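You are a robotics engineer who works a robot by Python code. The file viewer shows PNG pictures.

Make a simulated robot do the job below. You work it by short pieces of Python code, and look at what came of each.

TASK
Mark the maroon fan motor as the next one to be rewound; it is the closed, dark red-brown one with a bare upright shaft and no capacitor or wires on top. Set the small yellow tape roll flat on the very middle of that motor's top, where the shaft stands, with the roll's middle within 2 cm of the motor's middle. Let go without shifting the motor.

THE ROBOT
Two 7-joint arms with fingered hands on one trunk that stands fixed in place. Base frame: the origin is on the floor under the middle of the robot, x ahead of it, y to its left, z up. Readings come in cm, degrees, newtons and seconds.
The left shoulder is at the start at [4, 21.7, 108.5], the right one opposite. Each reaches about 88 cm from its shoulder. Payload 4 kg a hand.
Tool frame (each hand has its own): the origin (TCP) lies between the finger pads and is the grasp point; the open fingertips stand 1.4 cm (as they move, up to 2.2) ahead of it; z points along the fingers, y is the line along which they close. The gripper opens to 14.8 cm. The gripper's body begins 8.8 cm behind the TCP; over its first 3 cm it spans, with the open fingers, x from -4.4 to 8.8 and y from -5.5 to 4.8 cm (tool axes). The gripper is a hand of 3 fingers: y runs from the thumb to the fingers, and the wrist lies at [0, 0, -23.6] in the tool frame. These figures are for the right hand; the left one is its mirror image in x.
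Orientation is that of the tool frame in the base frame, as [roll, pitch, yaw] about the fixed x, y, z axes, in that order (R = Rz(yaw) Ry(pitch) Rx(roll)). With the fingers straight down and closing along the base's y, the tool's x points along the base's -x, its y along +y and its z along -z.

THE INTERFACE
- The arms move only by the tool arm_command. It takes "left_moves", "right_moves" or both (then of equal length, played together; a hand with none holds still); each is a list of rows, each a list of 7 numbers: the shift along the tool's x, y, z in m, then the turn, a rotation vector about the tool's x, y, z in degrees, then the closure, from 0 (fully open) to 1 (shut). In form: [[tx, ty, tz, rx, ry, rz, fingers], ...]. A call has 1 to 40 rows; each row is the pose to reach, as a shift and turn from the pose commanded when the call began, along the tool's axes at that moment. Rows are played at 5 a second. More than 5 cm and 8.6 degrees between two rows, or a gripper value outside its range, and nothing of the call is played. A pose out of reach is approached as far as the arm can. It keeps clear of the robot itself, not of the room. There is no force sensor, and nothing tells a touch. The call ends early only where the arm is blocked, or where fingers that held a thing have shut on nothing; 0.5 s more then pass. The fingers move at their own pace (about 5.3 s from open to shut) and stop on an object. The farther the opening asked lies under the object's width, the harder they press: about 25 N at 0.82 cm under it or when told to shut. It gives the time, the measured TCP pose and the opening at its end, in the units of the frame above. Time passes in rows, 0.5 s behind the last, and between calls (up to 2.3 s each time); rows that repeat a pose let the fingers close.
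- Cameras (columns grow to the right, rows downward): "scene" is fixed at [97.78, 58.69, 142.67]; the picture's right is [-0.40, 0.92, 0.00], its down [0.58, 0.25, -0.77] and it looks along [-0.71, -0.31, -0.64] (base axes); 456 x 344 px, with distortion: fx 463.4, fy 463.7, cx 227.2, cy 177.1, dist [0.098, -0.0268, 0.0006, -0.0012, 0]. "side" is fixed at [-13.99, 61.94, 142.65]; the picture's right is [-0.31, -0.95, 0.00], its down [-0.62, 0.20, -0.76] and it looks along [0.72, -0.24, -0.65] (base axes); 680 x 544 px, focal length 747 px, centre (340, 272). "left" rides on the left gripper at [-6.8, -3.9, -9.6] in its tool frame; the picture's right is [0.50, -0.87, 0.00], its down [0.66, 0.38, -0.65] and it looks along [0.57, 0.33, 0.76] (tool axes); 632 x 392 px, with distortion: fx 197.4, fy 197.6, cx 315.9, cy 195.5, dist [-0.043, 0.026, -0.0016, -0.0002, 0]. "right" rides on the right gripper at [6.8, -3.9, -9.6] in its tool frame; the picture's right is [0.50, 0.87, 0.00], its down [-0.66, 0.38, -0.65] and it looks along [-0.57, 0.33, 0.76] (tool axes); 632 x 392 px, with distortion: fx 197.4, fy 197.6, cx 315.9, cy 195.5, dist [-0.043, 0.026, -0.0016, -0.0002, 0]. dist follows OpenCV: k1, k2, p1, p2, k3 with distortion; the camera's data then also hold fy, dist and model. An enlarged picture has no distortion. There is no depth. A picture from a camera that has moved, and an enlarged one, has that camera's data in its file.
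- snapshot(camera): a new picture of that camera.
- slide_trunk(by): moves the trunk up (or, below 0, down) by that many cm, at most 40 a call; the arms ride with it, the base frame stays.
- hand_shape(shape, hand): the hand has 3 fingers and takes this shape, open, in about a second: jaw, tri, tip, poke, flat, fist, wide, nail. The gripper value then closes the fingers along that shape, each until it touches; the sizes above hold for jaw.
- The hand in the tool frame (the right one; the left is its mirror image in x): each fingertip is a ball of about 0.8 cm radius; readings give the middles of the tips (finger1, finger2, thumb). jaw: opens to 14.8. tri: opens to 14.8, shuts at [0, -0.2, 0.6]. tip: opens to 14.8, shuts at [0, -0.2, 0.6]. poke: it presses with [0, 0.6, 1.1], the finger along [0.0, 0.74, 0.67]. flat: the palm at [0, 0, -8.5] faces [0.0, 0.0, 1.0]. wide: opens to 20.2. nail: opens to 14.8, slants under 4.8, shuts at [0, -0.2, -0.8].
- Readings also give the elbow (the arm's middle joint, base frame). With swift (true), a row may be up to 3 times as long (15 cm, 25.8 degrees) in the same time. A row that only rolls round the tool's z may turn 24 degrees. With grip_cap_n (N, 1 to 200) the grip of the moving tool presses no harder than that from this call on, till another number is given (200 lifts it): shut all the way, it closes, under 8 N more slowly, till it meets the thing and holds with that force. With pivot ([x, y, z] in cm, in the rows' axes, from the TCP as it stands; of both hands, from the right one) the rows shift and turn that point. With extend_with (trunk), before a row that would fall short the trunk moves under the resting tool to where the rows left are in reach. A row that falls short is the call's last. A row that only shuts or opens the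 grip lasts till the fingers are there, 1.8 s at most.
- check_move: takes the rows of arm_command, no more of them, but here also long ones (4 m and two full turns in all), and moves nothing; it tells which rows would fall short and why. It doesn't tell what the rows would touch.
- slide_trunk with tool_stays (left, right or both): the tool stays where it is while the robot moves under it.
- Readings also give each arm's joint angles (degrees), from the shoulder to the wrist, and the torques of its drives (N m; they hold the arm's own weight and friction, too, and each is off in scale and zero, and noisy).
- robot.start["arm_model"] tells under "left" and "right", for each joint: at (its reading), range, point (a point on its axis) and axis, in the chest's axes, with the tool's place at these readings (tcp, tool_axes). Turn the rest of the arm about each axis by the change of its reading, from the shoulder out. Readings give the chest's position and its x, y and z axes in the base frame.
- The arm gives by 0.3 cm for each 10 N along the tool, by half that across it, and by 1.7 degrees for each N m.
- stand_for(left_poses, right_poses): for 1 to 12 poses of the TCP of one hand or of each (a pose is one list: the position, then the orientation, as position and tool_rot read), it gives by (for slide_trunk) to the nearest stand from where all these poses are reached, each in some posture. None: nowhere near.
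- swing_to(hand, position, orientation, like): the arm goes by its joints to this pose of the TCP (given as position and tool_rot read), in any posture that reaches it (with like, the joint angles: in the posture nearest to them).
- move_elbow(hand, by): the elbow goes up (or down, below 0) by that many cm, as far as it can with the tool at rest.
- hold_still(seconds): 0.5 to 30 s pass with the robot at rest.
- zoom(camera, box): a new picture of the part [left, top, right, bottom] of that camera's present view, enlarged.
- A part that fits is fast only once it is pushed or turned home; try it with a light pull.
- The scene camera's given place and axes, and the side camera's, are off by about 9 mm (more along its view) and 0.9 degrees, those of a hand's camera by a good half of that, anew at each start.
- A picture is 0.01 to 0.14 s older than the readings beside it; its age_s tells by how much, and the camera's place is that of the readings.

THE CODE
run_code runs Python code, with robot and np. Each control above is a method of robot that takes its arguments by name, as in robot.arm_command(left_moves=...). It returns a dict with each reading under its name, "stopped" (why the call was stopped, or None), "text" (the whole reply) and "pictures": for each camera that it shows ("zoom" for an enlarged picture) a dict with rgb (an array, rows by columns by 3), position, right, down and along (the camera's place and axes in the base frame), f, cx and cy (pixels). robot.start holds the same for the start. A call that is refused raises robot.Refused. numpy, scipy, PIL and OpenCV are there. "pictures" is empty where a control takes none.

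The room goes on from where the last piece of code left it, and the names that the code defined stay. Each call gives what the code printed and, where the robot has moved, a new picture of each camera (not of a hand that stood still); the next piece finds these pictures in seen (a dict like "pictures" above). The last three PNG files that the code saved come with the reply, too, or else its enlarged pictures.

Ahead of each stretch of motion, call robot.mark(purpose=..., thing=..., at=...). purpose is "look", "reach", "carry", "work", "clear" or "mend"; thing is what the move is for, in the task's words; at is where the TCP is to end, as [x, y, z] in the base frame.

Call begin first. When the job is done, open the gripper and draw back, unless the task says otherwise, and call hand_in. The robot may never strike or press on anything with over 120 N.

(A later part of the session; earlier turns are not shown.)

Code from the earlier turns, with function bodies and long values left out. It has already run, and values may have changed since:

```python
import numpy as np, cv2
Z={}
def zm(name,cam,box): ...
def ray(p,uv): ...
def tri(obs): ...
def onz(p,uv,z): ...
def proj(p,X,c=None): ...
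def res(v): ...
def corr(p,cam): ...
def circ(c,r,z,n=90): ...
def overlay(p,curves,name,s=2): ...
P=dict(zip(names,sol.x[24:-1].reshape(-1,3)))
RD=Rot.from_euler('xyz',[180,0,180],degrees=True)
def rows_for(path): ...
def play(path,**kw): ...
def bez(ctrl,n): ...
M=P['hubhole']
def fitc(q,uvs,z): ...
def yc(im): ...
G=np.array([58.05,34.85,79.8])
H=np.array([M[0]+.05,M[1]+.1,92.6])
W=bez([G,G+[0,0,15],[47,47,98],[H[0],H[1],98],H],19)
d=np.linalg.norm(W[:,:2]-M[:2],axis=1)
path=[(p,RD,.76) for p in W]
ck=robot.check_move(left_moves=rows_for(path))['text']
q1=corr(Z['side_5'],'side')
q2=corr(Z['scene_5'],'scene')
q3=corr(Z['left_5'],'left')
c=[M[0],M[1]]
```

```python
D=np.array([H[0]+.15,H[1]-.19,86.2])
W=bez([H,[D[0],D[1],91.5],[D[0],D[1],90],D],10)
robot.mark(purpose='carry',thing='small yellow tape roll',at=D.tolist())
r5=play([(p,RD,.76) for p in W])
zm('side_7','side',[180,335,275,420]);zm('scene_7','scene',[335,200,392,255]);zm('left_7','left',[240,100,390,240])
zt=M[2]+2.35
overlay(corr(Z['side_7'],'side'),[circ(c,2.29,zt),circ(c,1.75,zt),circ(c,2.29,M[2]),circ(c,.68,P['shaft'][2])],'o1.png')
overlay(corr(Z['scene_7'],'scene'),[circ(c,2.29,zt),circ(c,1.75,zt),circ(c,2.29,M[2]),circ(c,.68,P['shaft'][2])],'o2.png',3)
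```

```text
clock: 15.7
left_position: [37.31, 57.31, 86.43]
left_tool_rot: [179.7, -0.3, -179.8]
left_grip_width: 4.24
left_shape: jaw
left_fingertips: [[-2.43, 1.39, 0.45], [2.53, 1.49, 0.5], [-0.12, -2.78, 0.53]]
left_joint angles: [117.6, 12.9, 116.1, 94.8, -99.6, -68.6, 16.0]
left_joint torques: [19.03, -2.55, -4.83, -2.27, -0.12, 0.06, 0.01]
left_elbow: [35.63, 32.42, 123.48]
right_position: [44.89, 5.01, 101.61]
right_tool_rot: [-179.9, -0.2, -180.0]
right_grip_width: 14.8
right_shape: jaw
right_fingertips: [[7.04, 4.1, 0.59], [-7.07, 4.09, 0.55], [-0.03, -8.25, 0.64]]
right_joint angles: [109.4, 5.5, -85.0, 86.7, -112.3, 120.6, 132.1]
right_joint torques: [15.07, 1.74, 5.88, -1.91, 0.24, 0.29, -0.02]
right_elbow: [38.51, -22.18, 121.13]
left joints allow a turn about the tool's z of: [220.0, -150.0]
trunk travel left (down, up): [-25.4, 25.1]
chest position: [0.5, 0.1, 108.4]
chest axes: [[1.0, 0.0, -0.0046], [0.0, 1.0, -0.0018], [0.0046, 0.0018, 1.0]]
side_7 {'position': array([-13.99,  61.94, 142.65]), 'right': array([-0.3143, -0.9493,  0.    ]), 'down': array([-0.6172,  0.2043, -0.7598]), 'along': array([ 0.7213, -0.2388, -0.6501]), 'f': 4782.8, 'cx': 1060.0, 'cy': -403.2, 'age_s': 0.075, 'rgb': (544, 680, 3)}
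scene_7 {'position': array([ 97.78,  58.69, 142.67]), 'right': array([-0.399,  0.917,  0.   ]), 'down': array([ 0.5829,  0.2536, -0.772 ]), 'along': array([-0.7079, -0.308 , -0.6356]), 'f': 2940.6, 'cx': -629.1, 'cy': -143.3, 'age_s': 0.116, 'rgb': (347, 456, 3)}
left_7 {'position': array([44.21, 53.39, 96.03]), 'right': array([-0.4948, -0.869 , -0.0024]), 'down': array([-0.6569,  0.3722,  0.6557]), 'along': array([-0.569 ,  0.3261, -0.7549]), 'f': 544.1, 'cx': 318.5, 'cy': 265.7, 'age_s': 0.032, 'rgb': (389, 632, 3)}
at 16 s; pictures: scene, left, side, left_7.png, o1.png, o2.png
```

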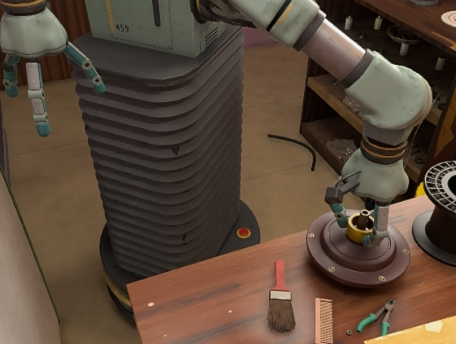

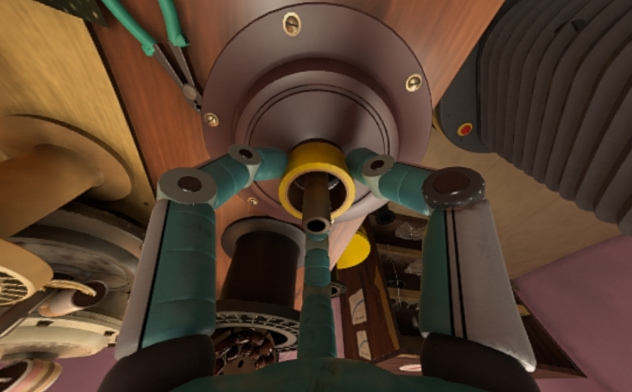

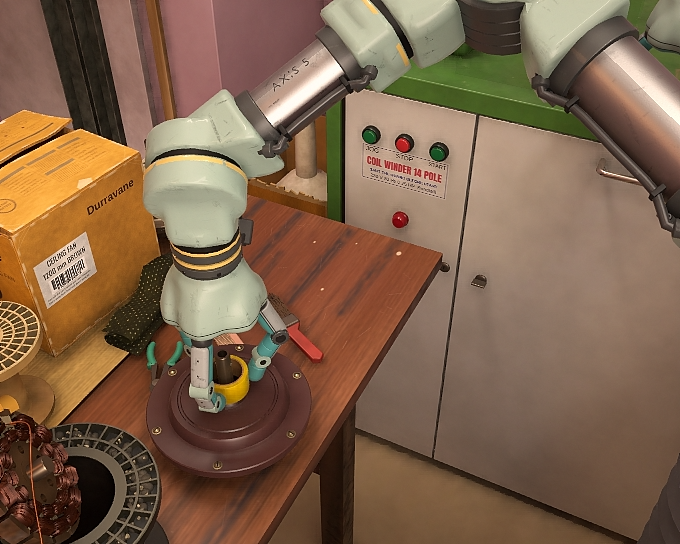

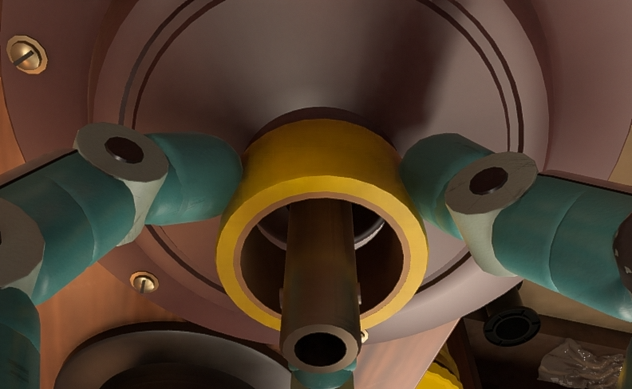

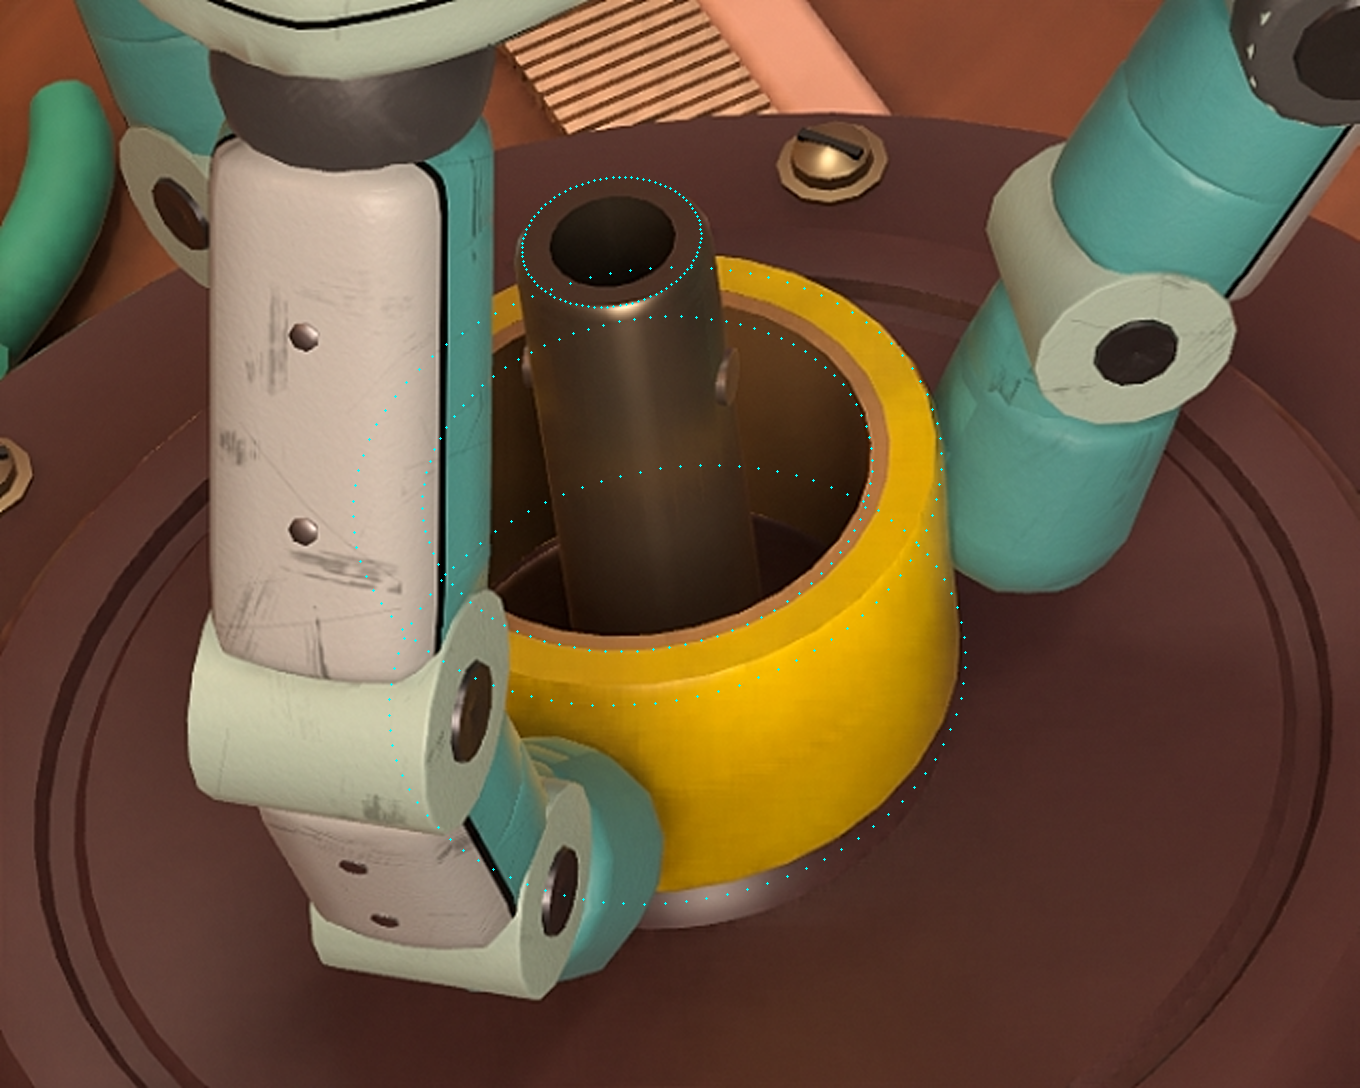

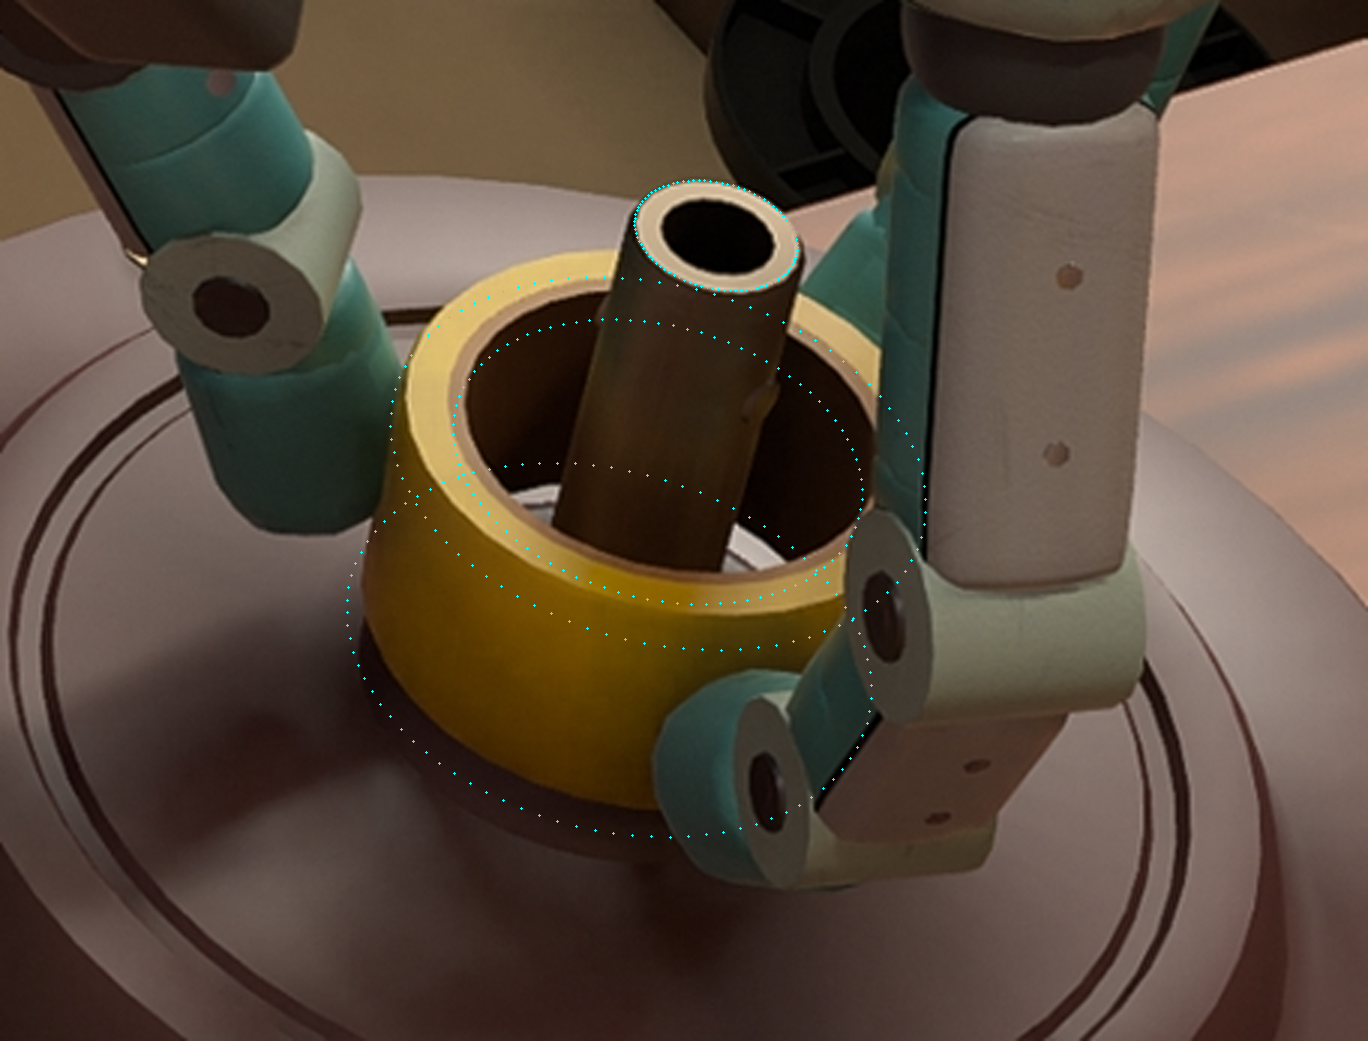

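```python
E=D+[.07,0,-.33]
robot.mark(purpose='carry',thing='small yellow tape roll',at=E.tolist())
r6=play([(E,RD,.76)])
robot.mark(purpose='clear',thing='small yellow tape roll',at=E.tolist())
r7=play([(E,RD,.5)])
zm('side_8','side',[180,335,275,420]);zm('scene_8','scene',[335,200,392,255]);zm('left_8','left',[240,100,390,240])
overlay(corr(Z['side_8'],'side'),[circ(c,2.29,zt),circ(c,1.75,zt),circ(c,2.29,M[2]),circ(c,.68,P['shaft'][2])],'o1.png',1.5)
overlay(corr(Z['scene_8'],'scene'),[circ(c,2.29,zt),circ(c,1.75,zt),circ(c,2.29,M[2]),circ(c,.68,P['shaft'][2])],'o2.png',2)
```

```text
clock: 16.3
left_position: [37.58, 57.33, 86.03]
left_tool_rot: [179.7, -0.2, -179.8]
left_grip_width: 4.2
left_shape: jaw
left_fingertips: [[-2.45, 1.4, 0.55], [2.49, 1.52, 0.56], [0.0, -2.67, 0.54]]
left_joint angles: [117.3, 12.9, 116.4, 94.6, -99.5, -68.5, 16.1]
left_joint torques: [17.34, -2.67, -4.34, -1.72, 0.07, 0.11, -0.05]
left_elbow: [35.51, 32.48, 123.22]
right_position: [44.89, 4.98, 101.64]
right_tool_rot: [-179.9, -0.1, -180.0]
right_grip_width: 14.8
right_shape: jaw
right_fingertips: [[7.04, 4.1, 0.59], [-7.07, 4.09, 0.55], [-0.03, -8.25, 0.64]]
right_joint angles: [109.5, 5.4, -85.0, 86.7, -112.2, 120.6, 132.1]
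right_joint torques: [14.56, 1.11, 5.65, -2.2, 0.16, 0.12, -0.03]
right_elbow: [38.51, -22.18, 121.13]
left joints allow a turn about the tool's z of: [220.0, -150.0]
trunk travel left (down, up): [-25.4, 25.1]
chest position: [0.5, 0.06, 108.4]
chest axes: [[1.0, 0.0, -0.0045], [0.0, 1.0, -0.0015], [0.0045, 0.0015, 1.0]]
clock: 17.6
left_position: [37.45, 57.18, 86.03]
left_tool_rot: [179.7, -0.3, -179.8]
left_grip_width: 7.35
left_shape: jaw
left_fingertips: [[-3.9, 2.21, 0.62], [3.8, 2.32, 0.6], [0.04, -4.57, 0.43]]
left_joint angles: [117.2, 12.9, 116.5, 94.8, -99.4, -68.3, 15.9]
left_joint torques: [18.67, -2.63, -5.32, -2.58, -0.02, -0.02, 0.02]
left_elbow: [35.75, 32.34, 123.79]
right_position: [44.9, 5.0, 101.63]
right_tool_rot: [-179.9, -0.2, -180.0]
right_grip_width: 14.8
right_shape: jaw
right_fingertips: [[7.04, 4.1, 0.59], [-7.07, 4.09, 0.55], [-0.03, -8.25, 0.64]]
right_joint angles: [109.5, 5.4, -85.0, 86.7, -112.2, 120.6, 132.1]
right_joint torques: [14.8, 1.58, 5.7, -1.66, 0.17, 0.22, 0.03]
right_elbow: [38.51, -22.18, 121.13]
left joints allow a turn about the tool's z of: [220.0, -150.0]
trunk travel left (down, up): [-25.4, 25.1]
chest position: [0.51, 0.09, 108.4]
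chest axes: [[1.0, 0.0, -0.0047], [0.0, 1.0, -0.0017], [0.0047, 0.0017, 1.0]]
side_8 {'position': array([-13.99,  61.94, 142.65]), 'right': array([-0.3143, -0.9493,  0.    ]), 'down': array([-0.6172,  0.2043, -0.7598]), 'along': array([ 0.7213, -0.2388, -0.6501]), 'f': 4782.8, 'cx': 1060.0, 'cy': -403.2, 'age_s': 0.097, 'rgb': (544, 680, 3)}
scene_8 {'position': array([ 97.78,  58.69, 142.67]), 'right': array([-0.399,  0.917,  0.   ]), 'down': array([ 0.5829,  0.2536, -0.772 ]), 'along': array([-0.7079, -0.308 , -0.6356]), 'f': 2940.6, 'cx': -629.1, 'cy': -143.3, 'age_s': 0.072, 'rgb': (347, 456, 3)}
left_8 {'position': array([44.2 , 53.41, 95.69]), 'right': array([-0.4961, -0.8682, -0.0016]), 'down': array([-0.6546,  0.3728,  0.6577]), 'along': array([-0.5704,  0.3273, -0.7533]), 'f': 544.1, 'cx': 318.5, 'cy': 265.7, 'age_s': 0.054, 'rgb': (389, 632, 3)}
at 18 s; pictures: scene, left, side, left_8.png, o1.png, o2.png
```

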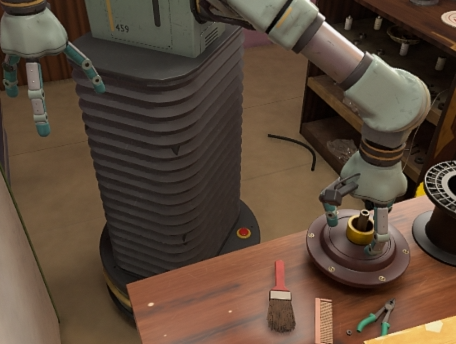

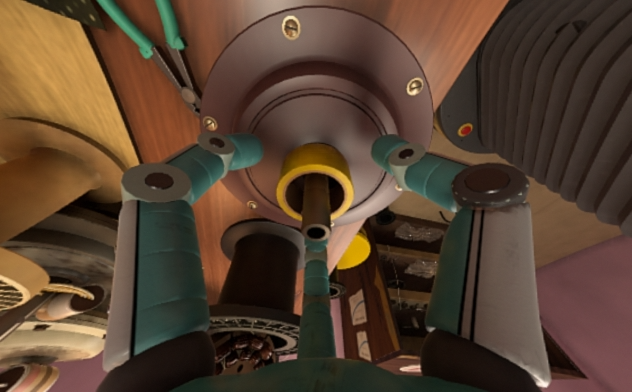

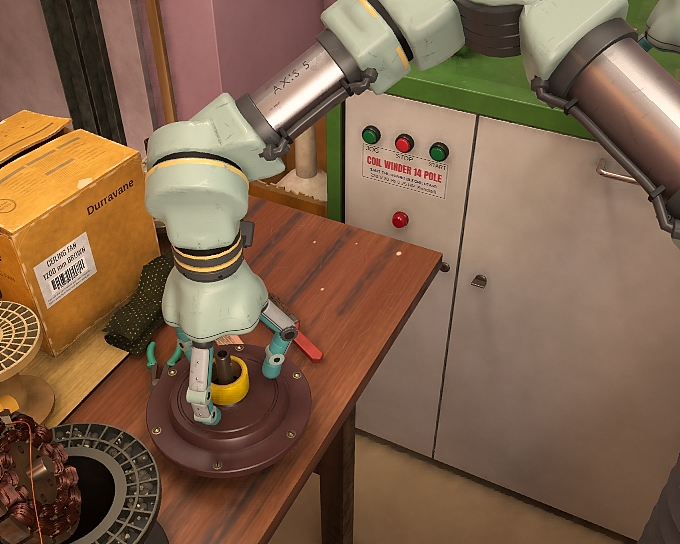

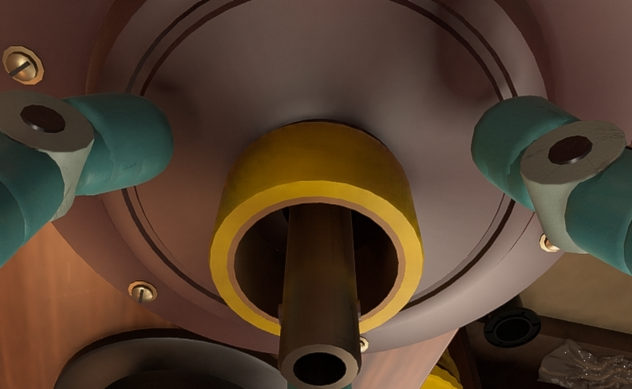

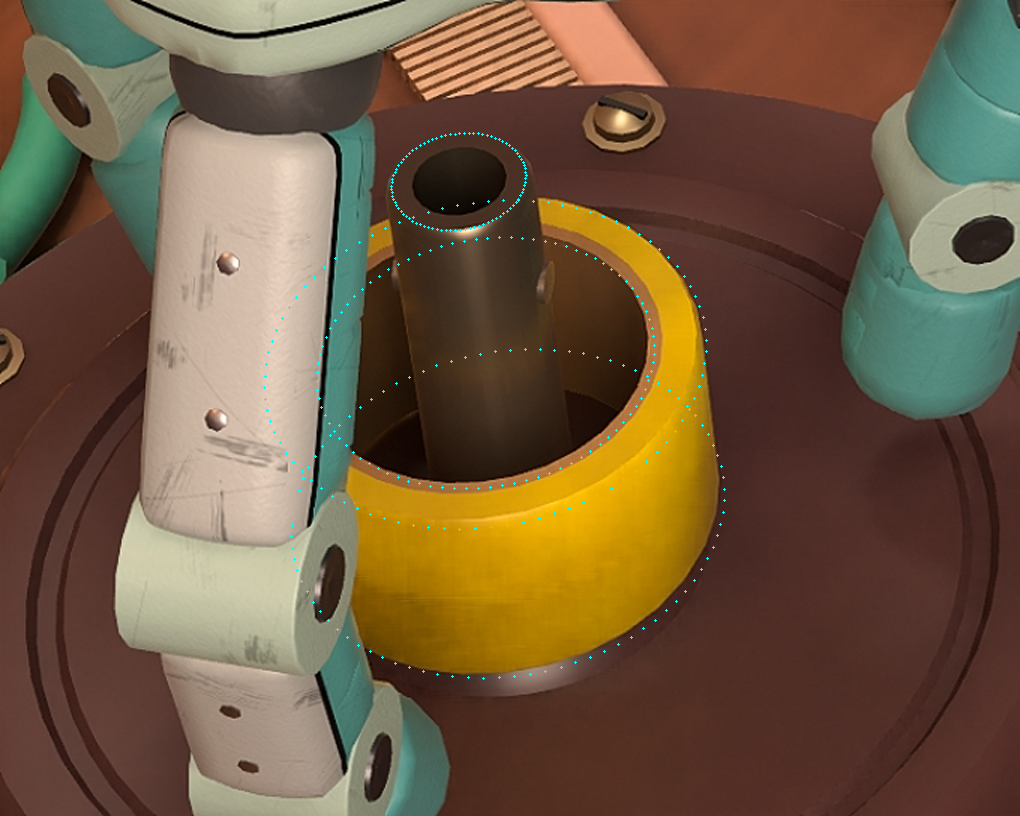

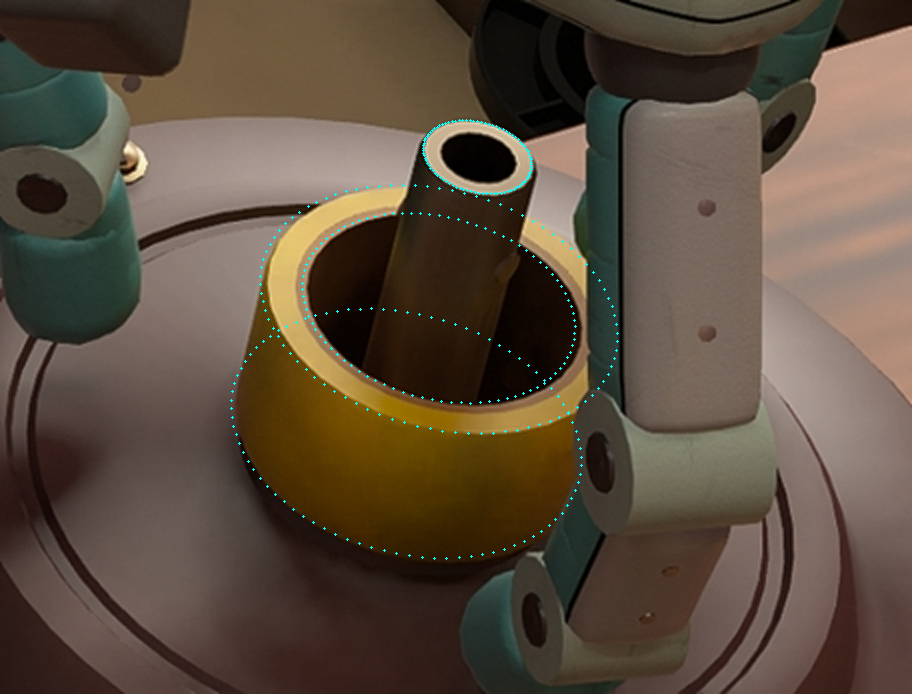

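```python
F=np.array([38.5,53,104.0])
W=bez([E,E+[0,0,10],E+[0,0,15],F],13)
robot.mark(purpose='clear',thing='small yellow tape roll',at=F.tolist())
r8=play([(p,RD,.5*(1-(i+1)/13)) for i,p in enumerate(W)])
zm('side_9','side',[135,310,325,500]);zm('scene_9','scene',[295,190,425,300])
scr=[circ(P['s%d'%i],.45,P['s%d'%i][2],16) for i in range(6)]
overlay(corr(Z['side_9'],'side'),[circ(c,2.29,zt,40),circ(c,.68,P['shaft'][2],20)]+scr,'o1.png',1.5)
overlay(corr(Z['scene_9'],'scene'),[circ(c,2.29,zt,40),circ(c,.68,P['shaft'][2],20)]+scr,'o2.png',2)
```

```text
clock: 20.6
left_position: [38.38, 53.07, 104.05]
left_tool_rot: [179.7, -0.3, -179.8]
left_grip_width: 14.76
left_shape: jaw
left_fingertips: [[-7.16, 4.09, 0.69], [7.04, 4.14, 0.56], [-0.03, -8.15, 0.56]]
left_joint angles: [133.6, 2.6, 107.4, 90.3, -108.8, -89.6, 36.8]
left_joint torques: [17.41, -3.06, -4.81, -4.06, -0.09, -0.07, 0.06]
left_elbow: [31.0, 26.1, 132.98]
right_position: [44.9, 4.99, 101.62]
right_tool_rot: [-179.9, -0.2, -180.0]
right_grip_width: 14.8
right_shape: jaw
right_fingertips: [[7.04, 4.1, 0.59], [-7.07, 4.09, 0.55], [-0.03, -8.25, 0.64]]
right_joint angles: [109.4, 5.4, -85.1, 86.6, -112.3, 120.5, 132.1]
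right_joint torques: [14.27, 0.98, 5.88, -1.41, 0.13, 0.2, -0.01]
right_elbow: [38.51, -22.18, 121.13]
left joints allow a turn about the tool's z of: [240.0, -130.0]
trunk travel left (down, up): [-25.4, 25.1]
chest position: [0.5, 0.04, 108.46]
chest axes: [[1.0, 0.0, -0.0045], [0.0, 1.0, -0.0013], [0.0045, 0.0013, 1.0]]
side_9 {'position': array([-13.99,  61.94, 142.65]), 'right': array([-0.3143, -0.9493,  0.    ]), 'down': array([-0.6172,  0.2043, -0.7598]), 'along': array([ 0.7213, -0.2388, -0.6501]), 'f': 2139.7, 'cx': 654.9, 'cy': -108.8, 'age_s': 0.057, 'rgb': (544, 680, 3)}
scene_9 {'position': array([ 97.78,  58.69, 142.67]), 'right': array([-0.399,  0.917,  0.   ]), 'down': array([ 0.5829,  0.2536, -0.772 ]), 'along': array([-0.7079, -0.308 , -0.6356]), 'f': 1473.6, 'cx': -188.8, 'cy': -40.4, 'age_s': 0.097, 'rgb': (347, 456, 3)}
at 21 s; pictures: scene, left, side, scene_9.png, o1.png, o2.png
```

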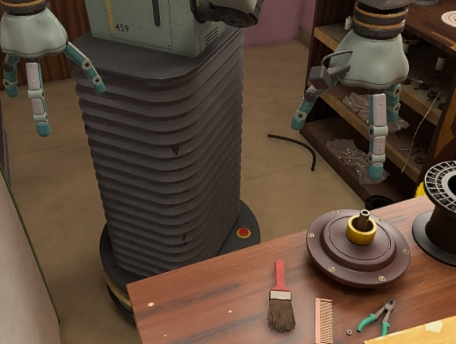

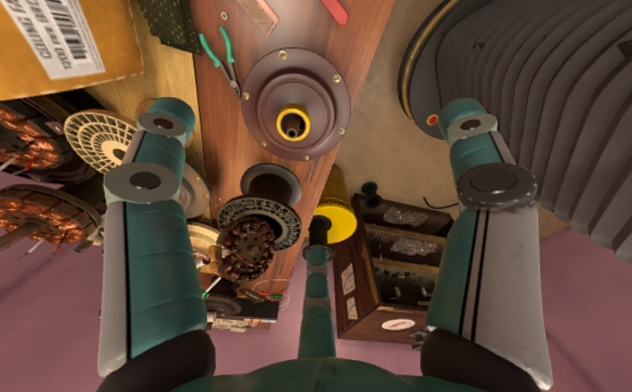

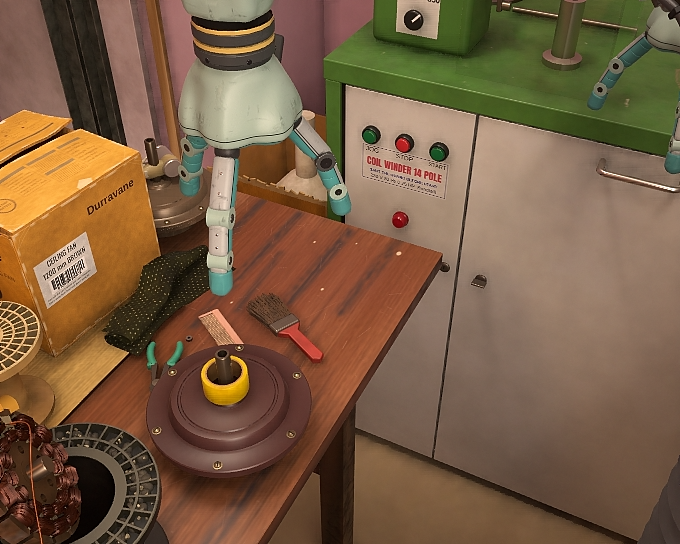

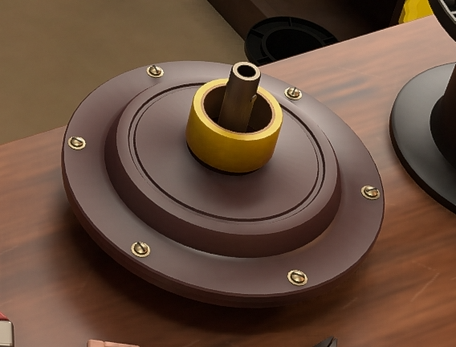

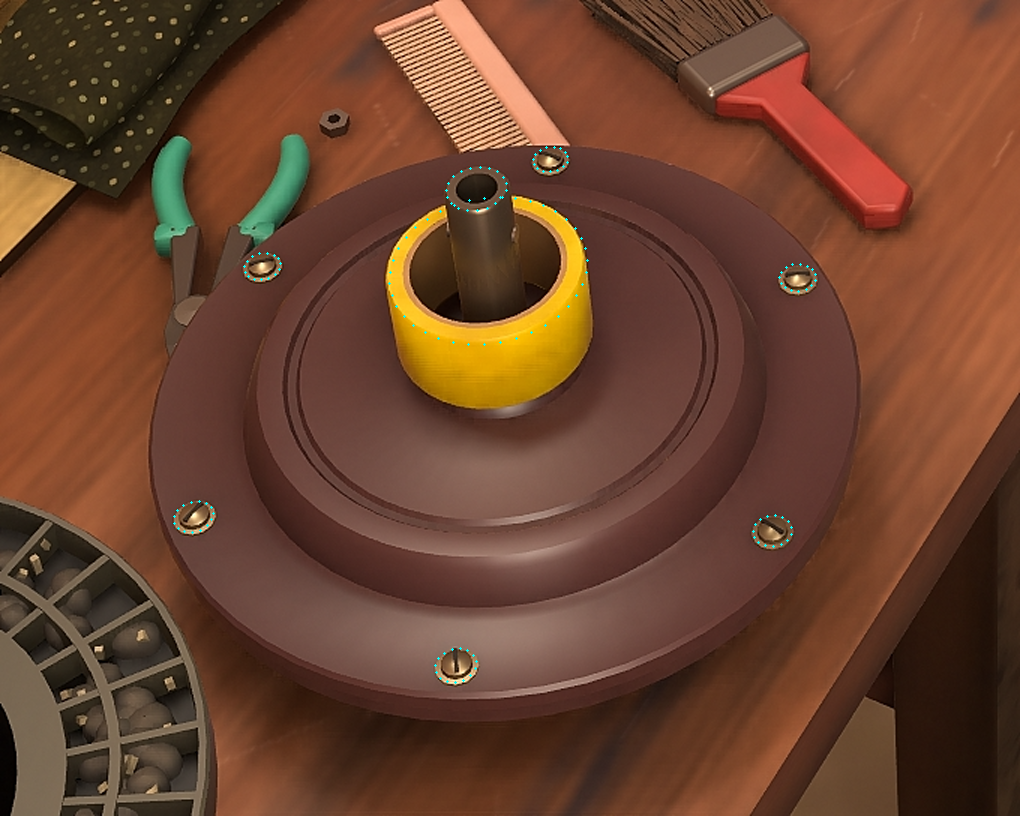

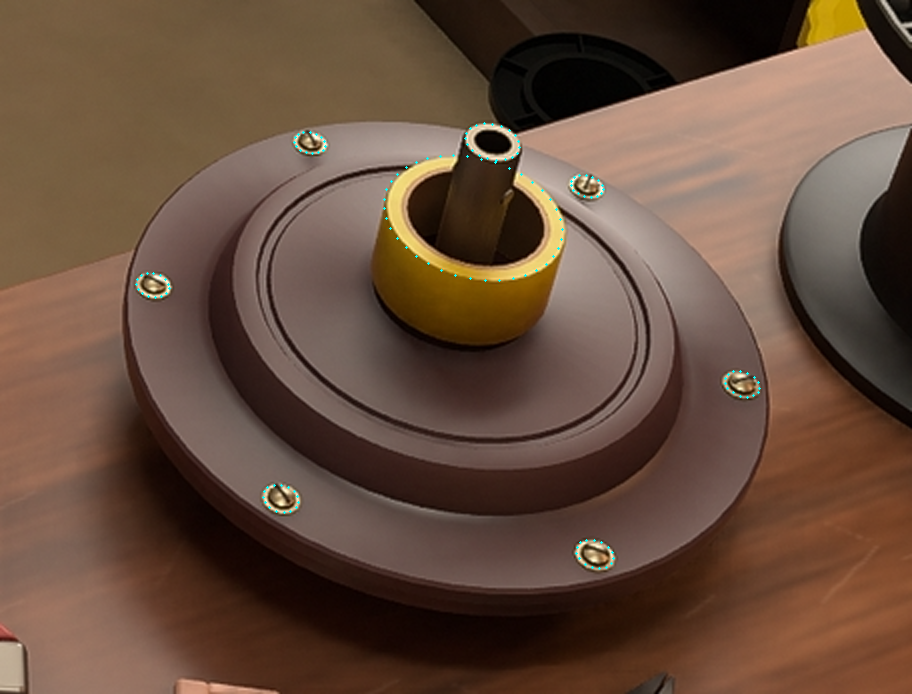

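Request:
hand_in()

```text
Handed in.
```

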